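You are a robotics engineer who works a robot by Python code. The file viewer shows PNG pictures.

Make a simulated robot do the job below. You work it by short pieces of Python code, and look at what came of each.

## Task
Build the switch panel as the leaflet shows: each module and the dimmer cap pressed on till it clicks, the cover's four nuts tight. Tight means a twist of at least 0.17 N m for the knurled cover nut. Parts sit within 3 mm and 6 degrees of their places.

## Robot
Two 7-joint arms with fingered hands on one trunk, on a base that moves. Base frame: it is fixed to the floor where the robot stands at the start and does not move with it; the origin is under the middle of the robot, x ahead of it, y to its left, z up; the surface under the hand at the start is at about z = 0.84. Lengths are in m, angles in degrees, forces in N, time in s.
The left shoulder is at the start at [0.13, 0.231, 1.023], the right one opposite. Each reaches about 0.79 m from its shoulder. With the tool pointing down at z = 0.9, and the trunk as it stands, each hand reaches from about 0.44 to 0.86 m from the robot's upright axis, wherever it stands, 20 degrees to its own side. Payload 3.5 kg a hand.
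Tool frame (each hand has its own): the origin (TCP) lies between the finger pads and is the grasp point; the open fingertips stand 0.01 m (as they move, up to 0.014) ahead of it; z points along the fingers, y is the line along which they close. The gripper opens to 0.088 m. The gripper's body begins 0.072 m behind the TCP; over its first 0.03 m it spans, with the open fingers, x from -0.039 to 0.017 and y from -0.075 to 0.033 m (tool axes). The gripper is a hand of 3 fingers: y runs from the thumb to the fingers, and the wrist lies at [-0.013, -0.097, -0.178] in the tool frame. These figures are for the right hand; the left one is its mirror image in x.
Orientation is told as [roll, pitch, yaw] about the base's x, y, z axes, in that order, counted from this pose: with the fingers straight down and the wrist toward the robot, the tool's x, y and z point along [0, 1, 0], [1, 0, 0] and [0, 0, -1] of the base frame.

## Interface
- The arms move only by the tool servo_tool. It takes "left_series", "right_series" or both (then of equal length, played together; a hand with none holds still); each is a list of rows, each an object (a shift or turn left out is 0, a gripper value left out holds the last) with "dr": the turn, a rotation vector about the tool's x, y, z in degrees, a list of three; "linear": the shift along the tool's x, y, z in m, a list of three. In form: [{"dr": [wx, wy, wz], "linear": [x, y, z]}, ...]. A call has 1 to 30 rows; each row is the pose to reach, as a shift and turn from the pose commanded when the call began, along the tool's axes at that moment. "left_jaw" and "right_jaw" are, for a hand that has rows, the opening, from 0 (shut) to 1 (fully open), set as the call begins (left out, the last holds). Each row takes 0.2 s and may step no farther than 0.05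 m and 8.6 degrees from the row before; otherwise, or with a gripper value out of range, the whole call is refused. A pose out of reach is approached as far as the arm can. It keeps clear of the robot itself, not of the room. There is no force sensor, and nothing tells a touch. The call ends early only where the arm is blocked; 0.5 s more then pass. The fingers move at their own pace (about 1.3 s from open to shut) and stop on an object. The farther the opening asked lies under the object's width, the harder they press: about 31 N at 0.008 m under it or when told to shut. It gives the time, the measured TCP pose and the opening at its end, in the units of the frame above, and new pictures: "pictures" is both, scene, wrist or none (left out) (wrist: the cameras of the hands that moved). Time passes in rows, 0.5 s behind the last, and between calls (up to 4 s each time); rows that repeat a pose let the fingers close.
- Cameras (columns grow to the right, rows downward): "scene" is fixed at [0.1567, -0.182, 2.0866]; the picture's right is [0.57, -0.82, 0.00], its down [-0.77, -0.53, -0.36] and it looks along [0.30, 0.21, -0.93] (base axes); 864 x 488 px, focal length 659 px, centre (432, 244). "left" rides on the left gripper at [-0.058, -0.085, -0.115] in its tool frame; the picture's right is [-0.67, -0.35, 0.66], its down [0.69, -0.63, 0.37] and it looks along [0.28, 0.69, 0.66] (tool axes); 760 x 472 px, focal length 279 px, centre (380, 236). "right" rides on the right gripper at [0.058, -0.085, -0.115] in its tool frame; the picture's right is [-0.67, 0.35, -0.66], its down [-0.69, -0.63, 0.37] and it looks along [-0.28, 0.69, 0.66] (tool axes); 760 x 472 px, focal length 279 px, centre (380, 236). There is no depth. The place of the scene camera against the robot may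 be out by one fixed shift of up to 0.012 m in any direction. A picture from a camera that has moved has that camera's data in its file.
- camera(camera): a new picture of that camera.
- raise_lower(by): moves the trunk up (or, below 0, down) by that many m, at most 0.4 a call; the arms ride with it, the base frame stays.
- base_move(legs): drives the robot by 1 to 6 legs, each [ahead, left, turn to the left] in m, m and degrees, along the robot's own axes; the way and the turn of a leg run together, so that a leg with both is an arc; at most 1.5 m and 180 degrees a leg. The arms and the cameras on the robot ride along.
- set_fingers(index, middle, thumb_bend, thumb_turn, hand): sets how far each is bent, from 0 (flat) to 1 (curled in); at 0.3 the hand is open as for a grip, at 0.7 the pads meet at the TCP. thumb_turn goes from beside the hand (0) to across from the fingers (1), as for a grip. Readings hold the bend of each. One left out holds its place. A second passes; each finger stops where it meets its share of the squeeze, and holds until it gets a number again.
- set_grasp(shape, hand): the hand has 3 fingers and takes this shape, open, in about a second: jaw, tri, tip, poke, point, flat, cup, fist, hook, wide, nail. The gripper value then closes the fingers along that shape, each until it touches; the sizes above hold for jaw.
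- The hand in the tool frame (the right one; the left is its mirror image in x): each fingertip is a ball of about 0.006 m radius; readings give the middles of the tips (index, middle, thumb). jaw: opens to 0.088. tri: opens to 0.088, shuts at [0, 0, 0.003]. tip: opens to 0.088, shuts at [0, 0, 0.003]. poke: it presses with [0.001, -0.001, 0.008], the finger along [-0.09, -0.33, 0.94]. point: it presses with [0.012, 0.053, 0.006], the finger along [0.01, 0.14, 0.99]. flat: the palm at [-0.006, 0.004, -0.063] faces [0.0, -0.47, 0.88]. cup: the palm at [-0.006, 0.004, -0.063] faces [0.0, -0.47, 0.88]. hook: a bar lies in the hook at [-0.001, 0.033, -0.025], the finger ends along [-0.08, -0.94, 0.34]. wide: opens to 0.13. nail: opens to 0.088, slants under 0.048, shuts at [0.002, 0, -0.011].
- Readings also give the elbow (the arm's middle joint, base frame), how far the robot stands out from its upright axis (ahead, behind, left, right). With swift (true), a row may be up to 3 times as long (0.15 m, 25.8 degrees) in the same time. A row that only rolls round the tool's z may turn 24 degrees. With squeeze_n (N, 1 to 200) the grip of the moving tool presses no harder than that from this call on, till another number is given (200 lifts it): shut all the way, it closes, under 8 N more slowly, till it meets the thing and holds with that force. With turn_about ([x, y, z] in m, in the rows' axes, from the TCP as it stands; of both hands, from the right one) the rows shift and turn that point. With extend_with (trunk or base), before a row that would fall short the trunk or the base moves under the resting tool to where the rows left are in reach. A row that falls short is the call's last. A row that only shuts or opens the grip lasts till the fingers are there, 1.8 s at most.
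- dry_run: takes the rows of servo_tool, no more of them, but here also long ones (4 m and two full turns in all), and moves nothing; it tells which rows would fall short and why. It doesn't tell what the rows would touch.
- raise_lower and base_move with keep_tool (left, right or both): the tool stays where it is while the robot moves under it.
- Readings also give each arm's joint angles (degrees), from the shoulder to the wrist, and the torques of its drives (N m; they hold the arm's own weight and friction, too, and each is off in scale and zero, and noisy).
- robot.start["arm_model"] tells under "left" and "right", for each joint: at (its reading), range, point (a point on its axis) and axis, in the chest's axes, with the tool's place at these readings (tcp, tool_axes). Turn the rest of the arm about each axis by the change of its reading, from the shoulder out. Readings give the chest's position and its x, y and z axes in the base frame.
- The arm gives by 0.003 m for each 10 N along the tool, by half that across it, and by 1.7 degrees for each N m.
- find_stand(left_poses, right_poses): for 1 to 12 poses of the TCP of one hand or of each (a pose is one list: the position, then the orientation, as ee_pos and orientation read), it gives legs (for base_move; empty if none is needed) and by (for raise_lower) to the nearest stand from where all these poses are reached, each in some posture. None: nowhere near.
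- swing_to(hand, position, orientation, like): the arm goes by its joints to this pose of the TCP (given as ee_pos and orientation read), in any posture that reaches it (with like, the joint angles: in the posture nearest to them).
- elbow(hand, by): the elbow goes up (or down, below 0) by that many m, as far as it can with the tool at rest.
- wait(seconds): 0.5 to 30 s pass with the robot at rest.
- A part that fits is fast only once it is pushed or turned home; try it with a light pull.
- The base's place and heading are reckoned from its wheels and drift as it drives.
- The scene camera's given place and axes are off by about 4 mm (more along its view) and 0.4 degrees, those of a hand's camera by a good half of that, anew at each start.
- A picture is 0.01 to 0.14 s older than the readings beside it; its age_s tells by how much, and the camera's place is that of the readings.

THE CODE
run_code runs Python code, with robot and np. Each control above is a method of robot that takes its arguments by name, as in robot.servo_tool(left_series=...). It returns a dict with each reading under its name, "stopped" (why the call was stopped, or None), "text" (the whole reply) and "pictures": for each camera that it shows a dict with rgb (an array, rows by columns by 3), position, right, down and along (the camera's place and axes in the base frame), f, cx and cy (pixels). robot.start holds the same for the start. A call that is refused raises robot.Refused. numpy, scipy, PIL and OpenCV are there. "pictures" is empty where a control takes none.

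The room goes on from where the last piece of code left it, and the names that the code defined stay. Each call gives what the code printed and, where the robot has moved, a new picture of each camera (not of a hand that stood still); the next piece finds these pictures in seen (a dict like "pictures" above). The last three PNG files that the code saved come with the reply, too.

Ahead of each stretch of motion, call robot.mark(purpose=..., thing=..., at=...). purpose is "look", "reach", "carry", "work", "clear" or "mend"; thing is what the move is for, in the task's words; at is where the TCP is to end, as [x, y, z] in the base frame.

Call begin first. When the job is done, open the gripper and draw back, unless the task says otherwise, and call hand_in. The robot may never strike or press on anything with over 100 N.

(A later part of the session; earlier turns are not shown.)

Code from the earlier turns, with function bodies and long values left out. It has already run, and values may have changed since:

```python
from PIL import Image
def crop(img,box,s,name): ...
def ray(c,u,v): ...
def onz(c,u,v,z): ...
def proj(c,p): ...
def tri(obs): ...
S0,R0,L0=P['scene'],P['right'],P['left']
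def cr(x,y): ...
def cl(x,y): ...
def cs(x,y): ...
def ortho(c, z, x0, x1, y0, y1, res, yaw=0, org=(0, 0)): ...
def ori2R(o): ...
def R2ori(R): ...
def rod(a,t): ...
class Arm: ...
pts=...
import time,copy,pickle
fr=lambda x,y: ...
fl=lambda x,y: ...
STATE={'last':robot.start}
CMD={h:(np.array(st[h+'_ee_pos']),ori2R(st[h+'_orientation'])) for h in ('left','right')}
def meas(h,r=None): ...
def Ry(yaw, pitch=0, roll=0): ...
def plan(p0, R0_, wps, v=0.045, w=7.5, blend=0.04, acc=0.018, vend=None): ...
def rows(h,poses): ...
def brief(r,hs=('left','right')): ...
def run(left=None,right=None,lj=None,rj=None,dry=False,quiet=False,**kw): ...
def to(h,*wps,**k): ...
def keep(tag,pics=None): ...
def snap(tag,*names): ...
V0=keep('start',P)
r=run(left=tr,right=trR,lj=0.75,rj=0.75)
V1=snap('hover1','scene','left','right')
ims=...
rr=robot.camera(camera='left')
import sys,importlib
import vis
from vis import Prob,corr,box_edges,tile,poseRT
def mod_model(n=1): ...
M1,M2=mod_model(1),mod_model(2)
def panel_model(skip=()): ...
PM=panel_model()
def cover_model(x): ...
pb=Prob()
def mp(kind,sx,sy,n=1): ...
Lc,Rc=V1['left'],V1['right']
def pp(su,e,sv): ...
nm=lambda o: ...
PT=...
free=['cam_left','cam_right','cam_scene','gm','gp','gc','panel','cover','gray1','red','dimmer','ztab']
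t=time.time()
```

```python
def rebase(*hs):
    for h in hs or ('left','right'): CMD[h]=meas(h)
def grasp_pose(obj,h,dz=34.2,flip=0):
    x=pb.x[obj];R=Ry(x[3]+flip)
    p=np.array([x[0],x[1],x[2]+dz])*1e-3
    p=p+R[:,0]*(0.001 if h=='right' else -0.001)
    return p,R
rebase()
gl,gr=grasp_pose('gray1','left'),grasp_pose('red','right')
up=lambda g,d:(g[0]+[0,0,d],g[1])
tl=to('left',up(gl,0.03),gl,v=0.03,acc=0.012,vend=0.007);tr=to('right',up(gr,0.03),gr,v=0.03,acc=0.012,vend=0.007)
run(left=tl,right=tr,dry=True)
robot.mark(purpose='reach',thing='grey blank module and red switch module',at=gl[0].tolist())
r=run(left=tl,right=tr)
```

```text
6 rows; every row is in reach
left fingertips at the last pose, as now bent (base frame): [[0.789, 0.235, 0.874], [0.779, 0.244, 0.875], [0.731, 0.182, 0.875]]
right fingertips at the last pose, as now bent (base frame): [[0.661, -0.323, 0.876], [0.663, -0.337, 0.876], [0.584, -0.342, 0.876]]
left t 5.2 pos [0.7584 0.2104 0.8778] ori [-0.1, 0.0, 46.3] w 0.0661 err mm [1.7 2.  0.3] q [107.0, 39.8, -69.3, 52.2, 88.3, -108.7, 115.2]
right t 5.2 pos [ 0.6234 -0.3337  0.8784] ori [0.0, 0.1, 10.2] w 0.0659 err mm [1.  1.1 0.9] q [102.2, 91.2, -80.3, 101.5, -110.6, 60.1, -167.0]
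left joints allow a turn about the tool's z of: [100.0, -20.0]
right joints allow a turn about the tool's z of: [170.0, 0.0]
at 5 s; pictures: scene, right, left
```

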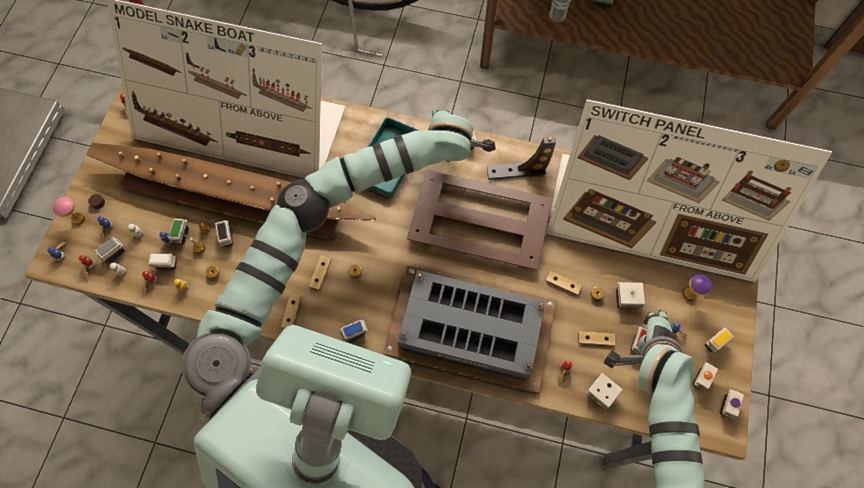

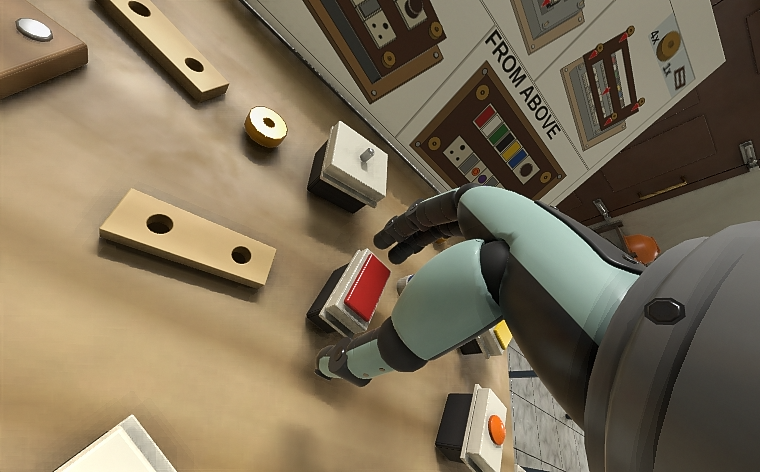

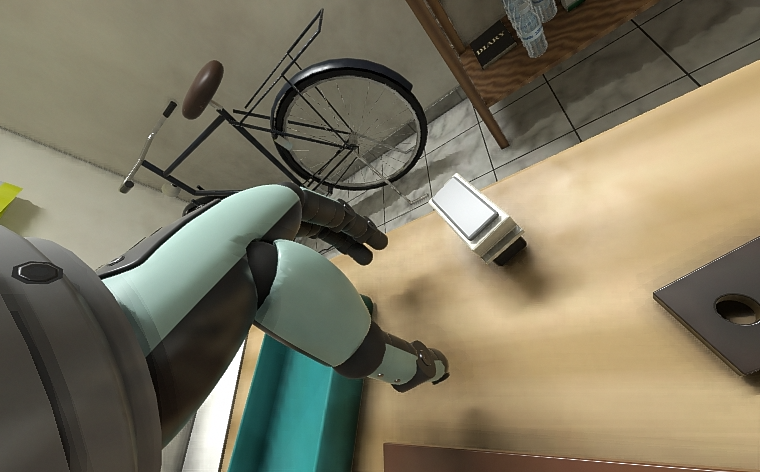

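```python
V2=snap('grasp1','scene','left','right')
print(STATE['last']['text'])
c=pb.cam(V2['left'])
print('expected px',proj(c,pb.world('gray1',[0,0,36])))
for uv in ((429,202),(456,173),(502,212),(472,246)): print(onz(c,*uv,0.879))
print('stern hole',onz(c,738,310,0.851),onz(pb.cam(V1['left']),705,303,0.851))
print('cover corner',onz(c,384,443,0.867),onz(pb.cam(V1['left']),464,410,0.867),pb.world('cover',[79.8,132.5,0]))
crop(V2['left']['rgb'],(330,140,570,400),4,'a.png')
tile([Image.fromarray(v['scene']['rgb'][80:220,340:580]).resize((960,560),Image.BICUBIC) for v in (V0,V1,V2)],1).save('b.png')
```

```text
t: 5.2
left_ee_pos: [0.7584, 0.2104, 0.8778]
left_orientation: [-0.1, 0.0, 46.3]
left_width: 0.0661
left_shape: jaw
left_bend: [0.4, 0.4, 0.4, 0.99]
left_fingertips: [[-0.0049, 0.0392, 0.004], [0.0092, 0.039, 0.0029], [0.0009, -0.0394, 0.0032]]
left_joint angles: [107.0, 39.8, -69.3, 52.2, 88.3, -108.7, 115.2]
left_joint torques: [21.42, 6.03, 6.61, 0.33, -0.32, -0.11, -0.03]
left_elbow: [0.4273, 0.2908, 1.0334]
right_ee_pos: [0.6234, -0.3337, 0.8784]
right_orientation: [0.0, 0.1, 10.2]
right_width: 0.0659
right_shape: jaw
right_bend: [0.4, 0.4, 0.4, 0.99]
right_fingertips: [[0.0052, 0.0391, 0.0036], [-0.0089, 0.0389, 0.0031], [-0.0002, -0.0398, 0.0029]]
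right_joint angles: [102.2, 91.2, -80.3, 101.5, -110.6, 60.1, -167.0]
right_joint torques: [11.98, 2.99, 4.06, -1.72, -0.07, -0.25, 0.05]
right_elbow: [0.2683, -0.4944, 1.0782]
left joints allow a turn about the tool's z of: [100.0, -20.0]
right joints allow a turn about the tool's z of: [170.0, 0.0]
trunk travel left (down, up): [-0.1, 0.355]
robot x, y, heading: [0.0046, 0.0004, -0.0]
stands out: [0.803, 0.241, 0.357, 0.567]
chest position: [0.0743, -0.0001, 1.0049]
chest axes: [[0.9429, 0.0003, -0.3329], [0.0, 1.0, 0.001], [0.3329, -0.0009, 0.9429]]
expected px [391.2884 296.1553]
[0.8108 0.1978 0.879 ]
[0.8266 0.184  0.879 ]
[0.8009 0.1566 0.879 ]
[0.7846 0.1682 0.879 ]
stern hole [0.7733 0.0897 0.851 ] [0.7739 0.089  0.851 ]
cover corner [0.6881 0.2033 0.867 ] [0.6892 0.202  0.867 ] [0.6884 0.2021 0.8673]
at 5 s; pictures: a.png, b.png
```

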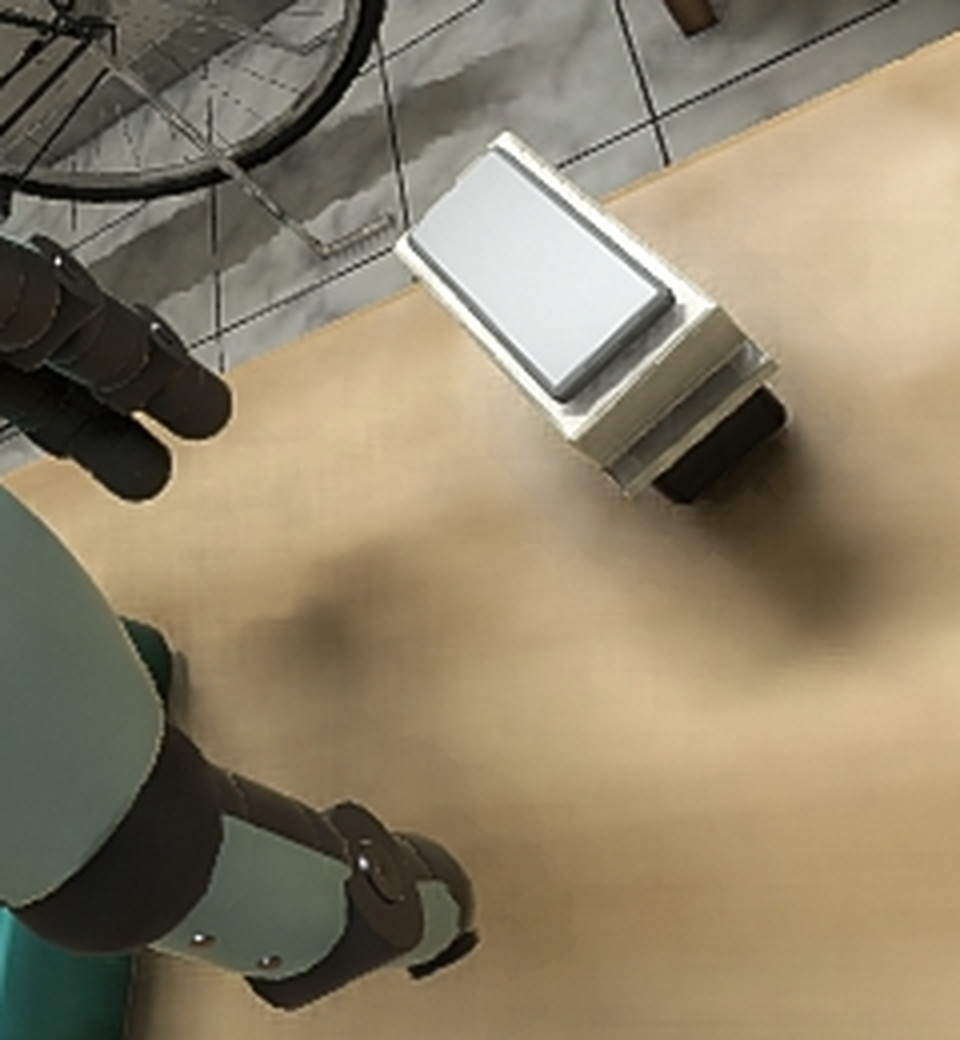

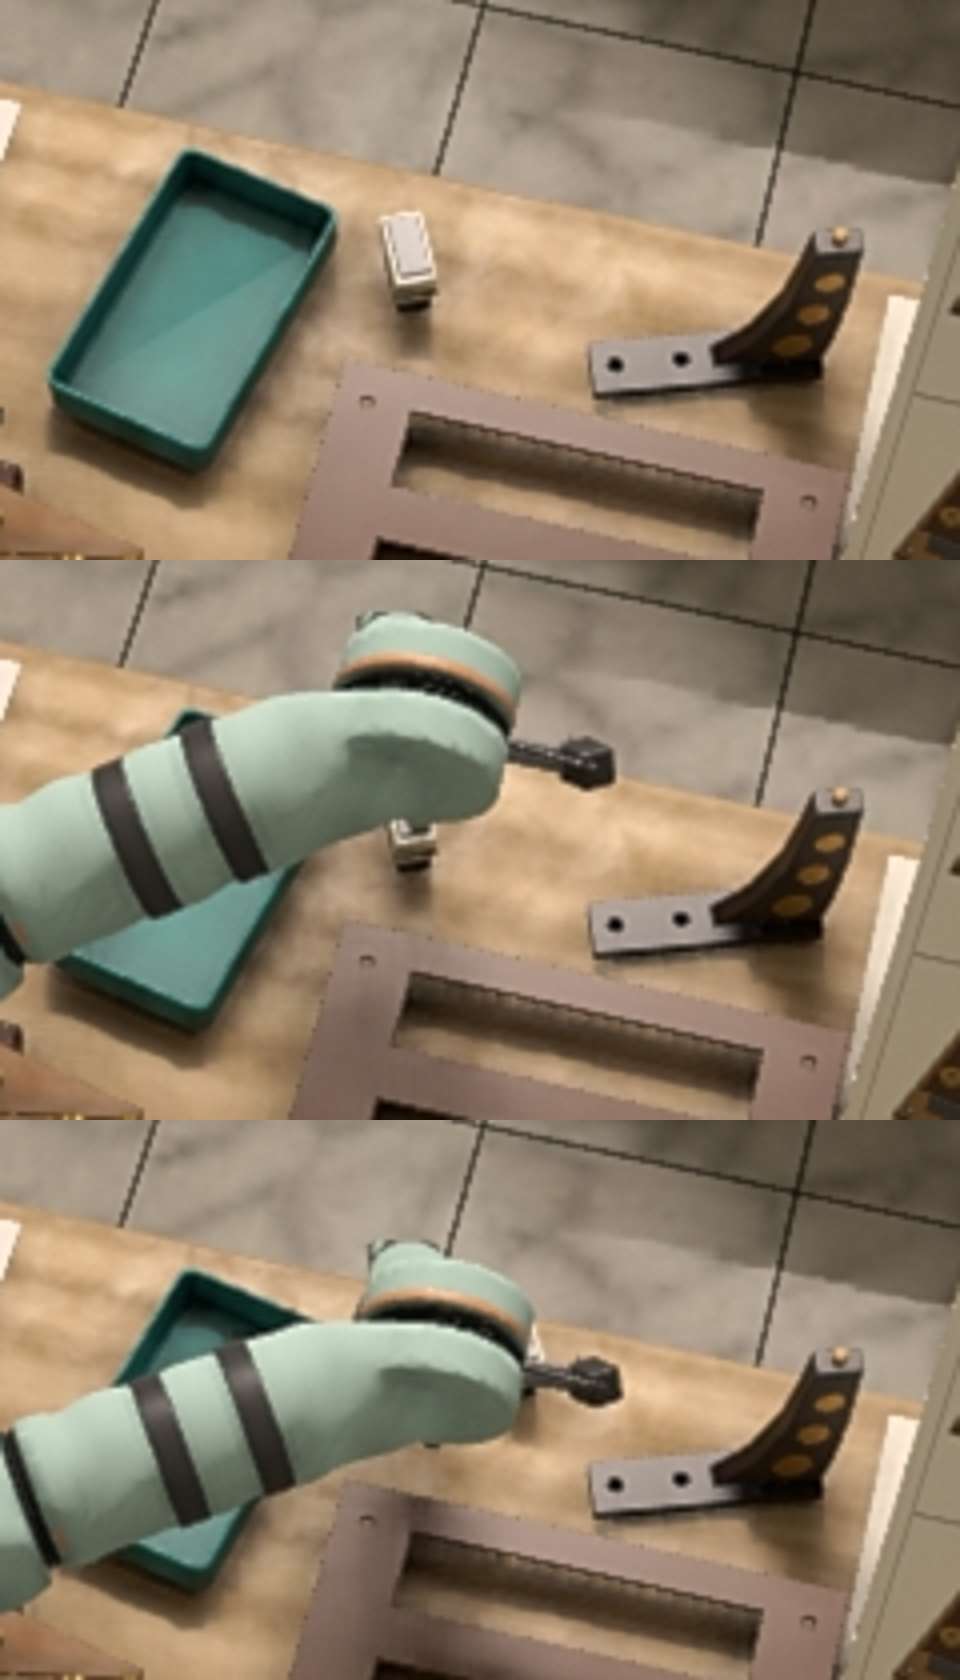

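```python
def local(keys=('cam_left','cam_right','cam_scene','gm','gp','gc','panel','ztab')):
    q=Prob()
    for k in keys: q.x[k]=pb.x[k].copy()
    return q
def fitmod(name,views,init,n=1,Rs=(5,3,2,1.5,1.2),zfix=True,masks=None):
    q=local();z=pb.x['ztab'][0]
    q.var(name,[init[0],init[1],z,init[2]],[10,10,0.05 if zfix else 3,10])
    for i,c in enumerate(views): q.add(c,name,mod_model(n),mask=masks[i] if masks else None)
    q.fit([name],Rs);q.report([name]);pb.x[name]=q.x[name].copy()
    return q
q=fitmod('gray1b',[V2['left']],[806,176.5,49]);a=q.around(V2['left'],'gray1b',120)
q=fitmod('red',[V2['right']],pb.x['red'][[0,1,3]]);b=q.around(V2['right'],'red',120)
tile([a,b]).save('a.png')
rebase()
gl=grasp_pose('gray1b','left')
tl=to('left',(CMD['left'][0]+[0.008,-0.006,0.025],None),up(gl,0.025),gl,v=0.025,acc=0.01,vend=0.007)
run(left=tl,dry=True)
```

```text
gray1b [804.36 175.62 843.27  47.39] +- [0.05 0.04 0.05 0.16]
   left grasp1 gray1b n 116 med 0.24
red [ 622.05 -336.16  843.24   10.24] +- [0.05 0.04 0.05 0.14]
   right grasp1 red n 153 med 0.17
7 rows; left hand would fall short: row 4, 5, 6, 7 (row 4: the arm is stretched; short by 0.016 m and 0.0 degrees; the last pose is in reach with the trunk moved by -0.05 m; with extend_with the robot looks for a place from which the rows are in reach)
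left fingertips at the last pose, as now bent (base frame): [[0.835, 0.2, 0.874], [0.825, 0.209, 0.875], [0.779, 0.146, 0.875]]
at 5 s; pictures: scene, a.png
```

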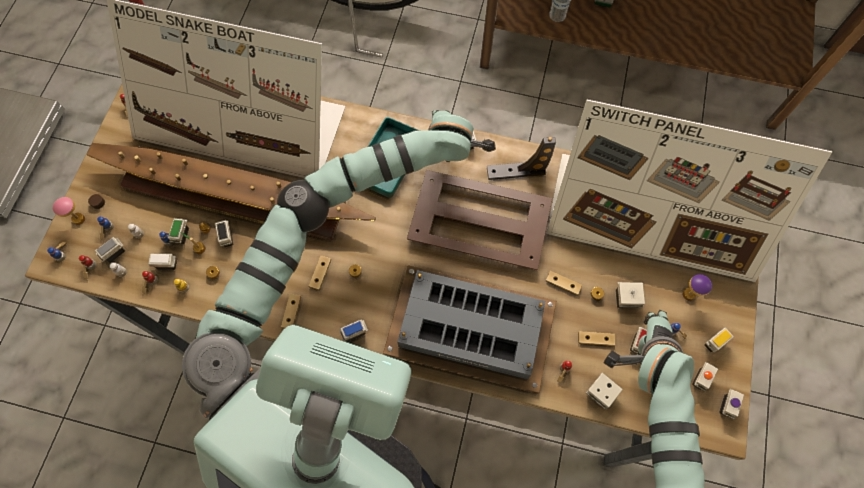

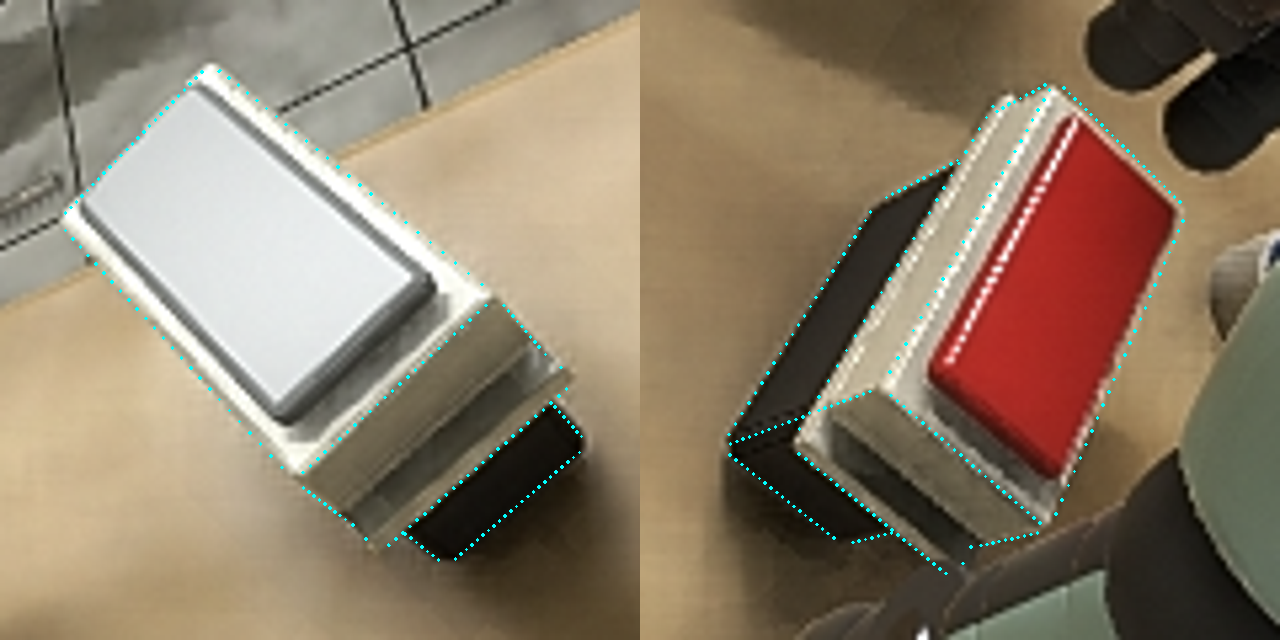

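```python
def pocket(row,j,x=None):
    x=x or pb.x;p,wl,L,rp,hu,hv=x['gp'];cells=[1]*6+[2] if row==1 else [2,1,1,1,1,2]
    return np.array([row*rp/2,4*p-(sum(cells[:j])+cells[j]/2)*p,0])
print([pb.world('panel',pocket(-1,j)) for j in range(6)])
for phi in (-9,-12):
    R=Ry(47.4,0,phi);g=(np.array([0.80436,0.17562,0.8433+0.0318])-R[:,2]*0.0035-R[:,0]*0.001,R)
    print(phi,R[:,2],g[0])
    pk=pb.world('panel',pocket(-1,4))
    run(left=[up(g,0.025),g,up(g,0.05),(np.array([0.72,0.12,0.99]),Ry(42,0,phi)),(pk+[0,0,0.07],Ry(20.6,0,phi)),(pk+[0,0,0.005],Ry(20.6,0,phi))],dry=True)
```

```text
[array([ 0.4067, -0.006 ,  0.8948]), array([ 0.4188, -0.0382,  0.8948]), array([ 0.4269, -0.0596,  0.8948]), array([ 0.435 , -0.0811,  0.8948]), array([ 0.4431, -0.1026,  0.8948]), array([ 0.4552, -0.1348,  0.8948])]
-9 [ 0.1152 -0.1059 -0.9877] [0.8047 0.1753 0.8787]
6 rows; every row is in reach
left fingertips at the last pose, as now bent (base frame): [[0.482, -0.095, 0.896], [0.477, -0.082, 0.895], [0.407, -0.118, 0.896]]
-12 [ 0.153  -0.1407 -0.9781] [0.8045 0.1755 0.8787]
6 rows; every row is in reach
left fingertips at the last pose, as now bent (base frame): [[0.482, -0.095, 0.896], [0.477, -0.082, 0.894], [0.408, -0.118, 0.896]]
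at 5 s; pictures: scene
```

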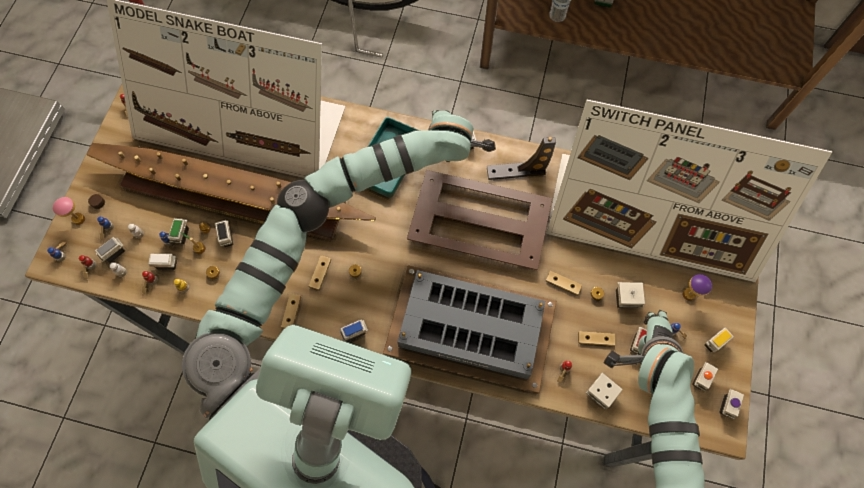

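```python
R=Ry(47.4,0,-11);gl=(np.array([0.80436,0.17562,0.8433+0.0318])-R[:,2]*0.0035-R[:,0]*0.001,R)
tl=to('left',(CMD['left'][0]+[0.006,-0.005,0.025],Ry(46.6,0,-4)),up(gl,0.025),gl,v=0.025,acc=0.01,vend=0.007)
gr=grasp_pose('red','right')
robot.mark(purpose='mend',thing='grey blank module, which had shifted',at=gl[0].tolist())
r=run(left=tl,right=[gr])
V3=snap('grasp1b','left','right')
q=fitmod('gray1b',[V3['left']],pb.x['gray1b'][[0,1,3]]);a=q.around(V3['left'],'gray1b',160)
q=fitmod('red',[V3['right']],pb.x['red'][[0,1,3]]);b=q.around(V3['right'],'red',160)
tile([a,b]).save('a.png')
```

```text
left t 7.6 pos [0.8042 0.1741 0.8805] ori [-10.8, -0.2, 47.5] w 0.0661 err mm [-0.4 -1.3  1.8] q [108.8, 30.1, -68.8, 34.4, 80.2, -91.3, 108.4]
right t 7.6 pos [ 0.621  -0.3368  0.8784] ori [0.0, 0.1, 10.3] w 0.0659 err mm [-0.9 -1.6  1. ] q [101.4, 91.3, -80.5, 101.7, -110.6, 59.3, -166.8]
left joints allow a turn about the tool's z of: [90.0, 0.0]
right joints allow a turn about the tool's z of: [170.0, 0.0]
gray1b [805.31 174.86 843.26  47.31] +- [0.04 0.04 0.05 0.12]
   left grasp1b gray1b n 148 med 0.14
red [ 622.22 -336.    843.26   10.34] +- [0.05 0.03 0.05 0.13]
   right grasp1b red n 162 med 0.14
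at 8 s; pictures: scene, left, a.png
```

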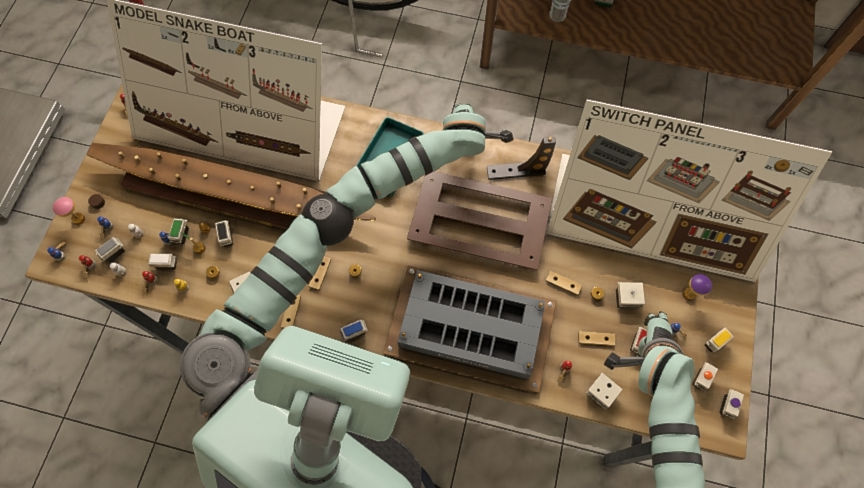

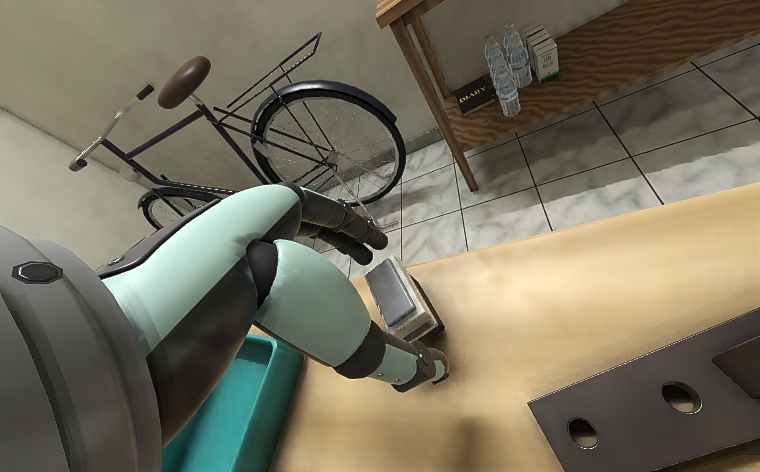

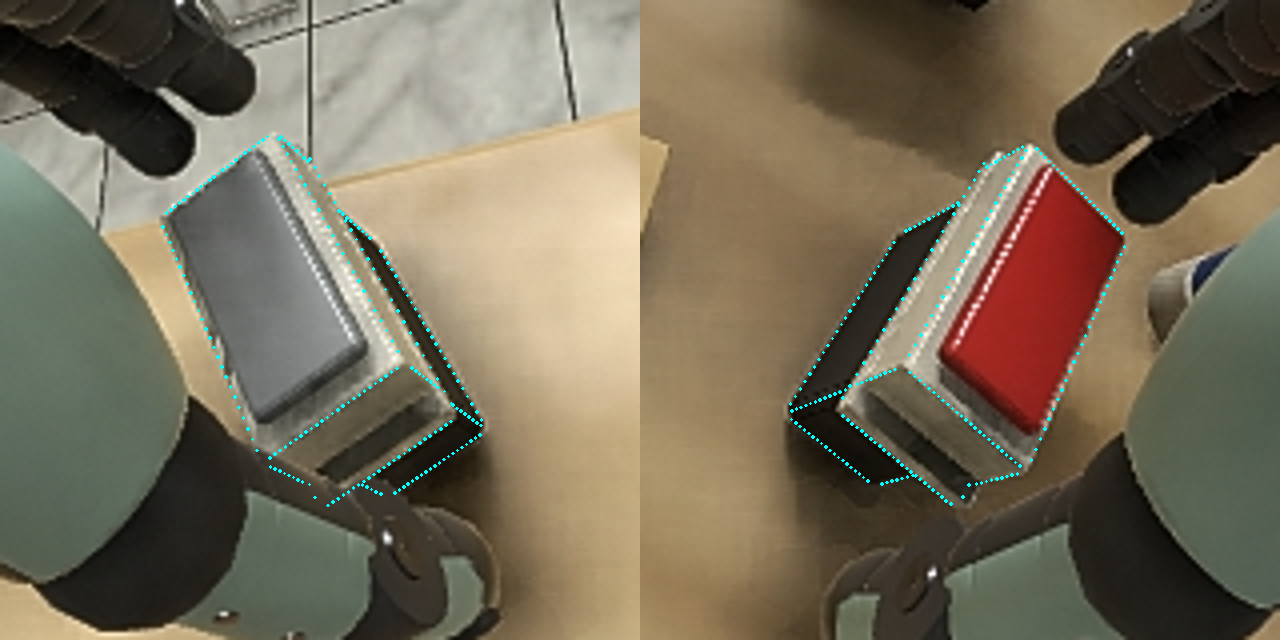

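```python
robot.mark(purpose='reach',thing='grey blank module and red switch module',at=gl[0].tolist())
pl=(CMD['left'][0]+[0.0008,0.0003,-0.0018],CMD['left'][1]);pr=(CMD['right'][0]+[0.0008,0.001,-0.001],CMD['right'][1])
r=run(left=[pl]*3,right=[pr]*3,lj=0.0,rj=0.0)
print(r['left_fingertips'],r['right_fingertips'],r['left_bend'],r['right_bend'])
V4=snap('closed1','left','right')
q=fitmod('gray1c',[V4['left']],pb.x['gray1b'][[0,1,3]]);a=q.around(V4['left'],'gray1c',160)
q=fitmod('redc',[V4['right']],pb.x['red'][[0,1,3]]);b=q.around(V4['right'],'redc',160)
tile([a,b]).save('a.png')
```

```text
left t 8.6 pos [0.8048 0.1748 0.8779] ori [-10.7, -0.1, 47.5] w 0.0454 err mm [-0.6 -0.9  1. ] q [108.6, 30.0, -68.8, 34.1, 80.0, -91.0, 108.1]
right t 8.6 pos [ 0.6224 -0.3357  0.8777] ori [0.0, 0.1, 10.3] w 0.0441 err mm [-0.3 -1.5  1.3] q [101.3, 91.0, -80.5, 101.5, -110.8, 59.2, -166.6]
left joints allow a turn about the tool's z of: [90.0, 0.0]
right joints allow a turn about the tool's z of: [170.0, 0.0]
[[-0.0055, 0.0295, 0.0041], [0.0086, 0.0263, 0.0032], [-0.0008, -0.0292, 0.0022]] [[0.005, 0.0257, 0.0027], [-0.0086, 0.0272, 0.003], [0.0003, -0.0308, 0.0031]] [0.49, 0.51, 0.48, 1.0] [0.52, 0.51, 0.48, 1.0]
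gray1c [805.38 174.94 843.26  49.24] +- [0.06 0.07 0.05 0.15]
   left closed1 gray1c n 110 med 0.17
redc [ 622.22 -335.99  843.26   11.46] +- [0.07 0.04 0.05 0.19]
   right closed1 redc n 109 med 0.19
at 9 s; pictures: scene, right, left, a.png
```

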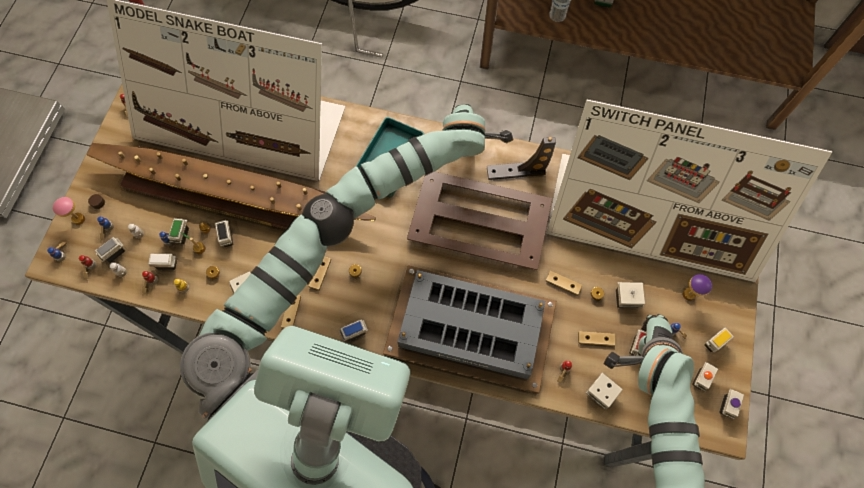

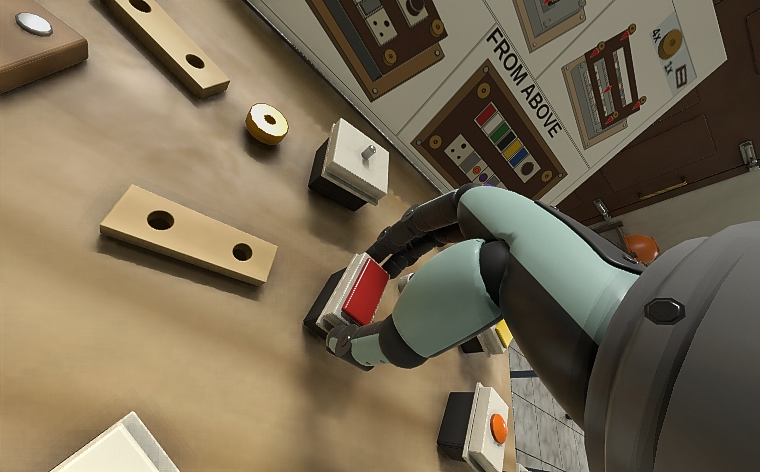

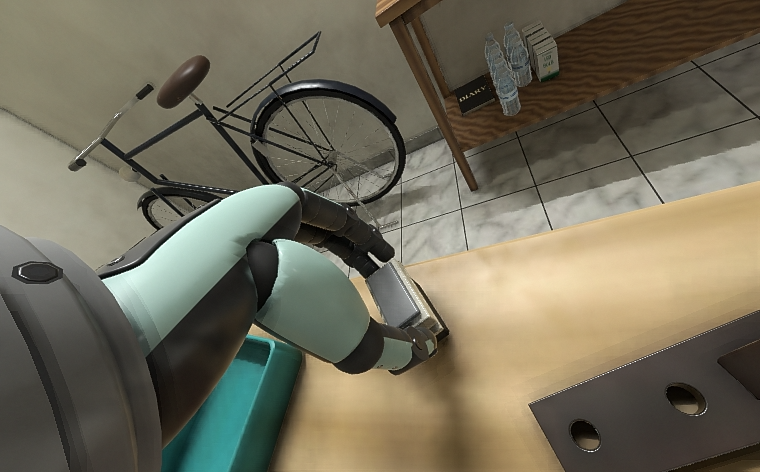

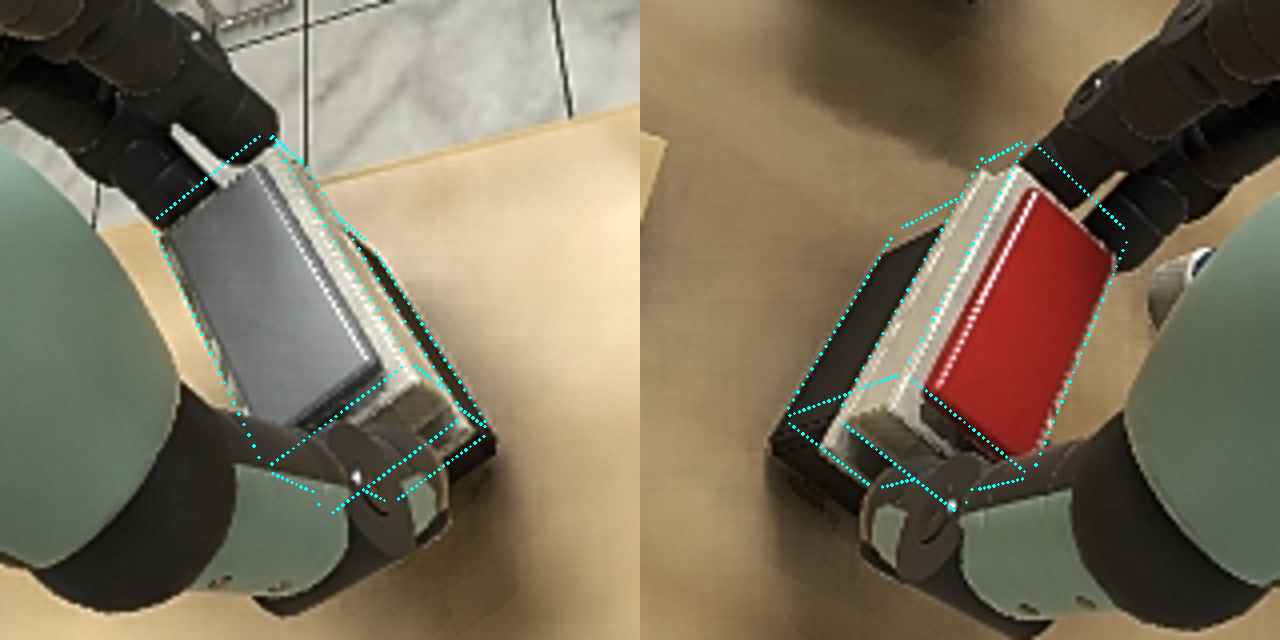

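```python
def Z(c,x0,y0,s=100,out=800): return Image.fromarray(c['rgb']).crop((x0,y0,x0+s,y0+s)).resize((out,out),Image.BICUBIC)
tile([Z(V2['left'],425,168,104,832),Z(V3['right'],298,245,104,832),Z(V3['right'],420,368,104,832),Z(V3['right'],298,112,104,832)]).save('a.png')
V4b=snap('closed1b','left','right')
tile([Z(V4b['left'],355,245,120,840),Z(V4b['right'],290,240,120,840)]).save('b.png')
```

```text
at 9 s; pictures: a.png, b.png
```

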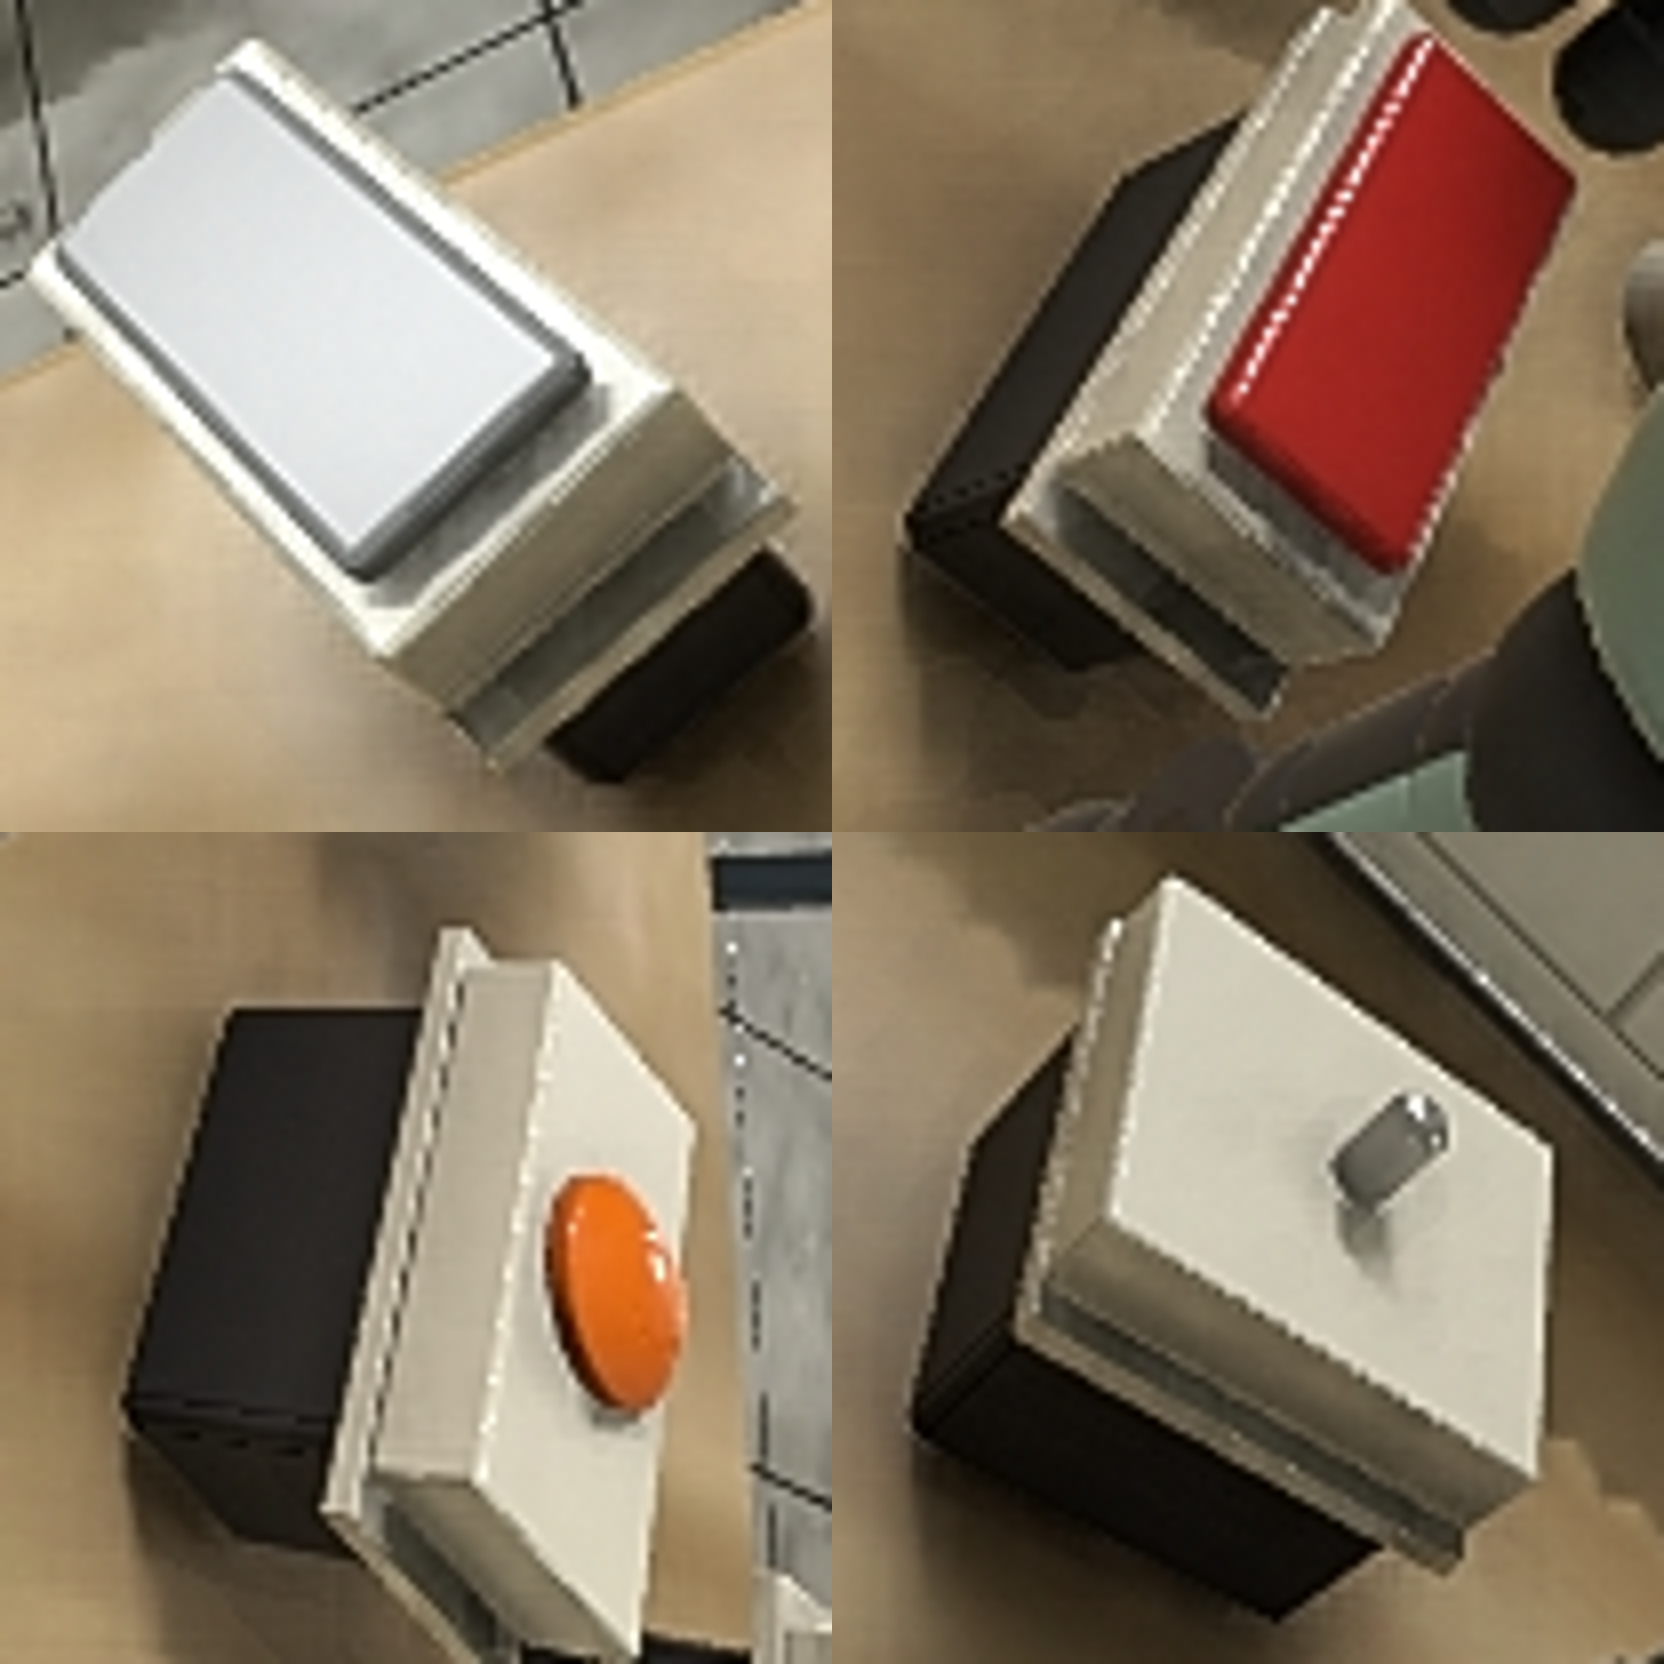

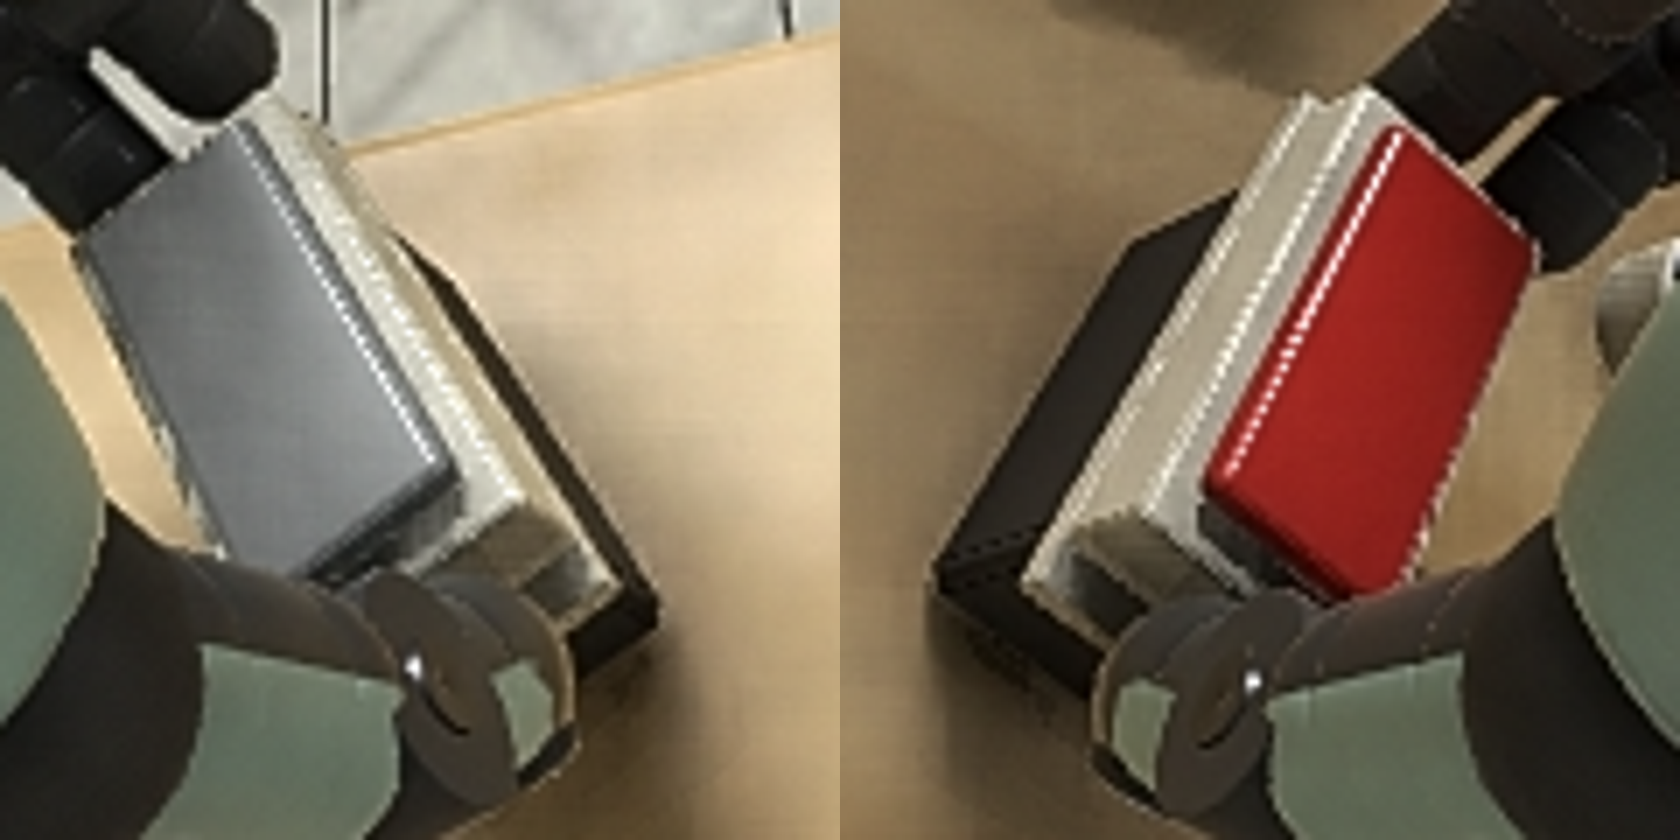

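```python
from PIL import ImageDraw
def tipsdraw(c,box,sc):
    im=Image.fromarray(c['rgb']).crop(box).resize(((box[2]-box[0])*sc,(box[3]-box[1])*sc),Image.BICUBIC);d=ImageDraw.Draw(im)
    cc=pb.cam(c);p,R=c['tcp']
    for t in c['tips']:
        w=p+R@t;uv=(proj(cc,w)-box[:2])*sc;rad=0.006*cc['f']/((w-cc['position'])@cc['along'])*sc
        d.ellipse([uv[0]-rad,uv[1]-rad,uv[0]+rad,uv[1]+rad],outline=(0,255,255))
    return im
tile([tipsdraw(V3['left'],(320,200,480,400),4),tipsdraw(V3['right'],(280,200,440,400),4),tipsdraw(V4b['left'],(320,200,480,400),4),tipsdraw(V4b['right'],(280,200,440,400),4)]).save('a.png')
```

```text
at 9 s; pictures: a.png
```

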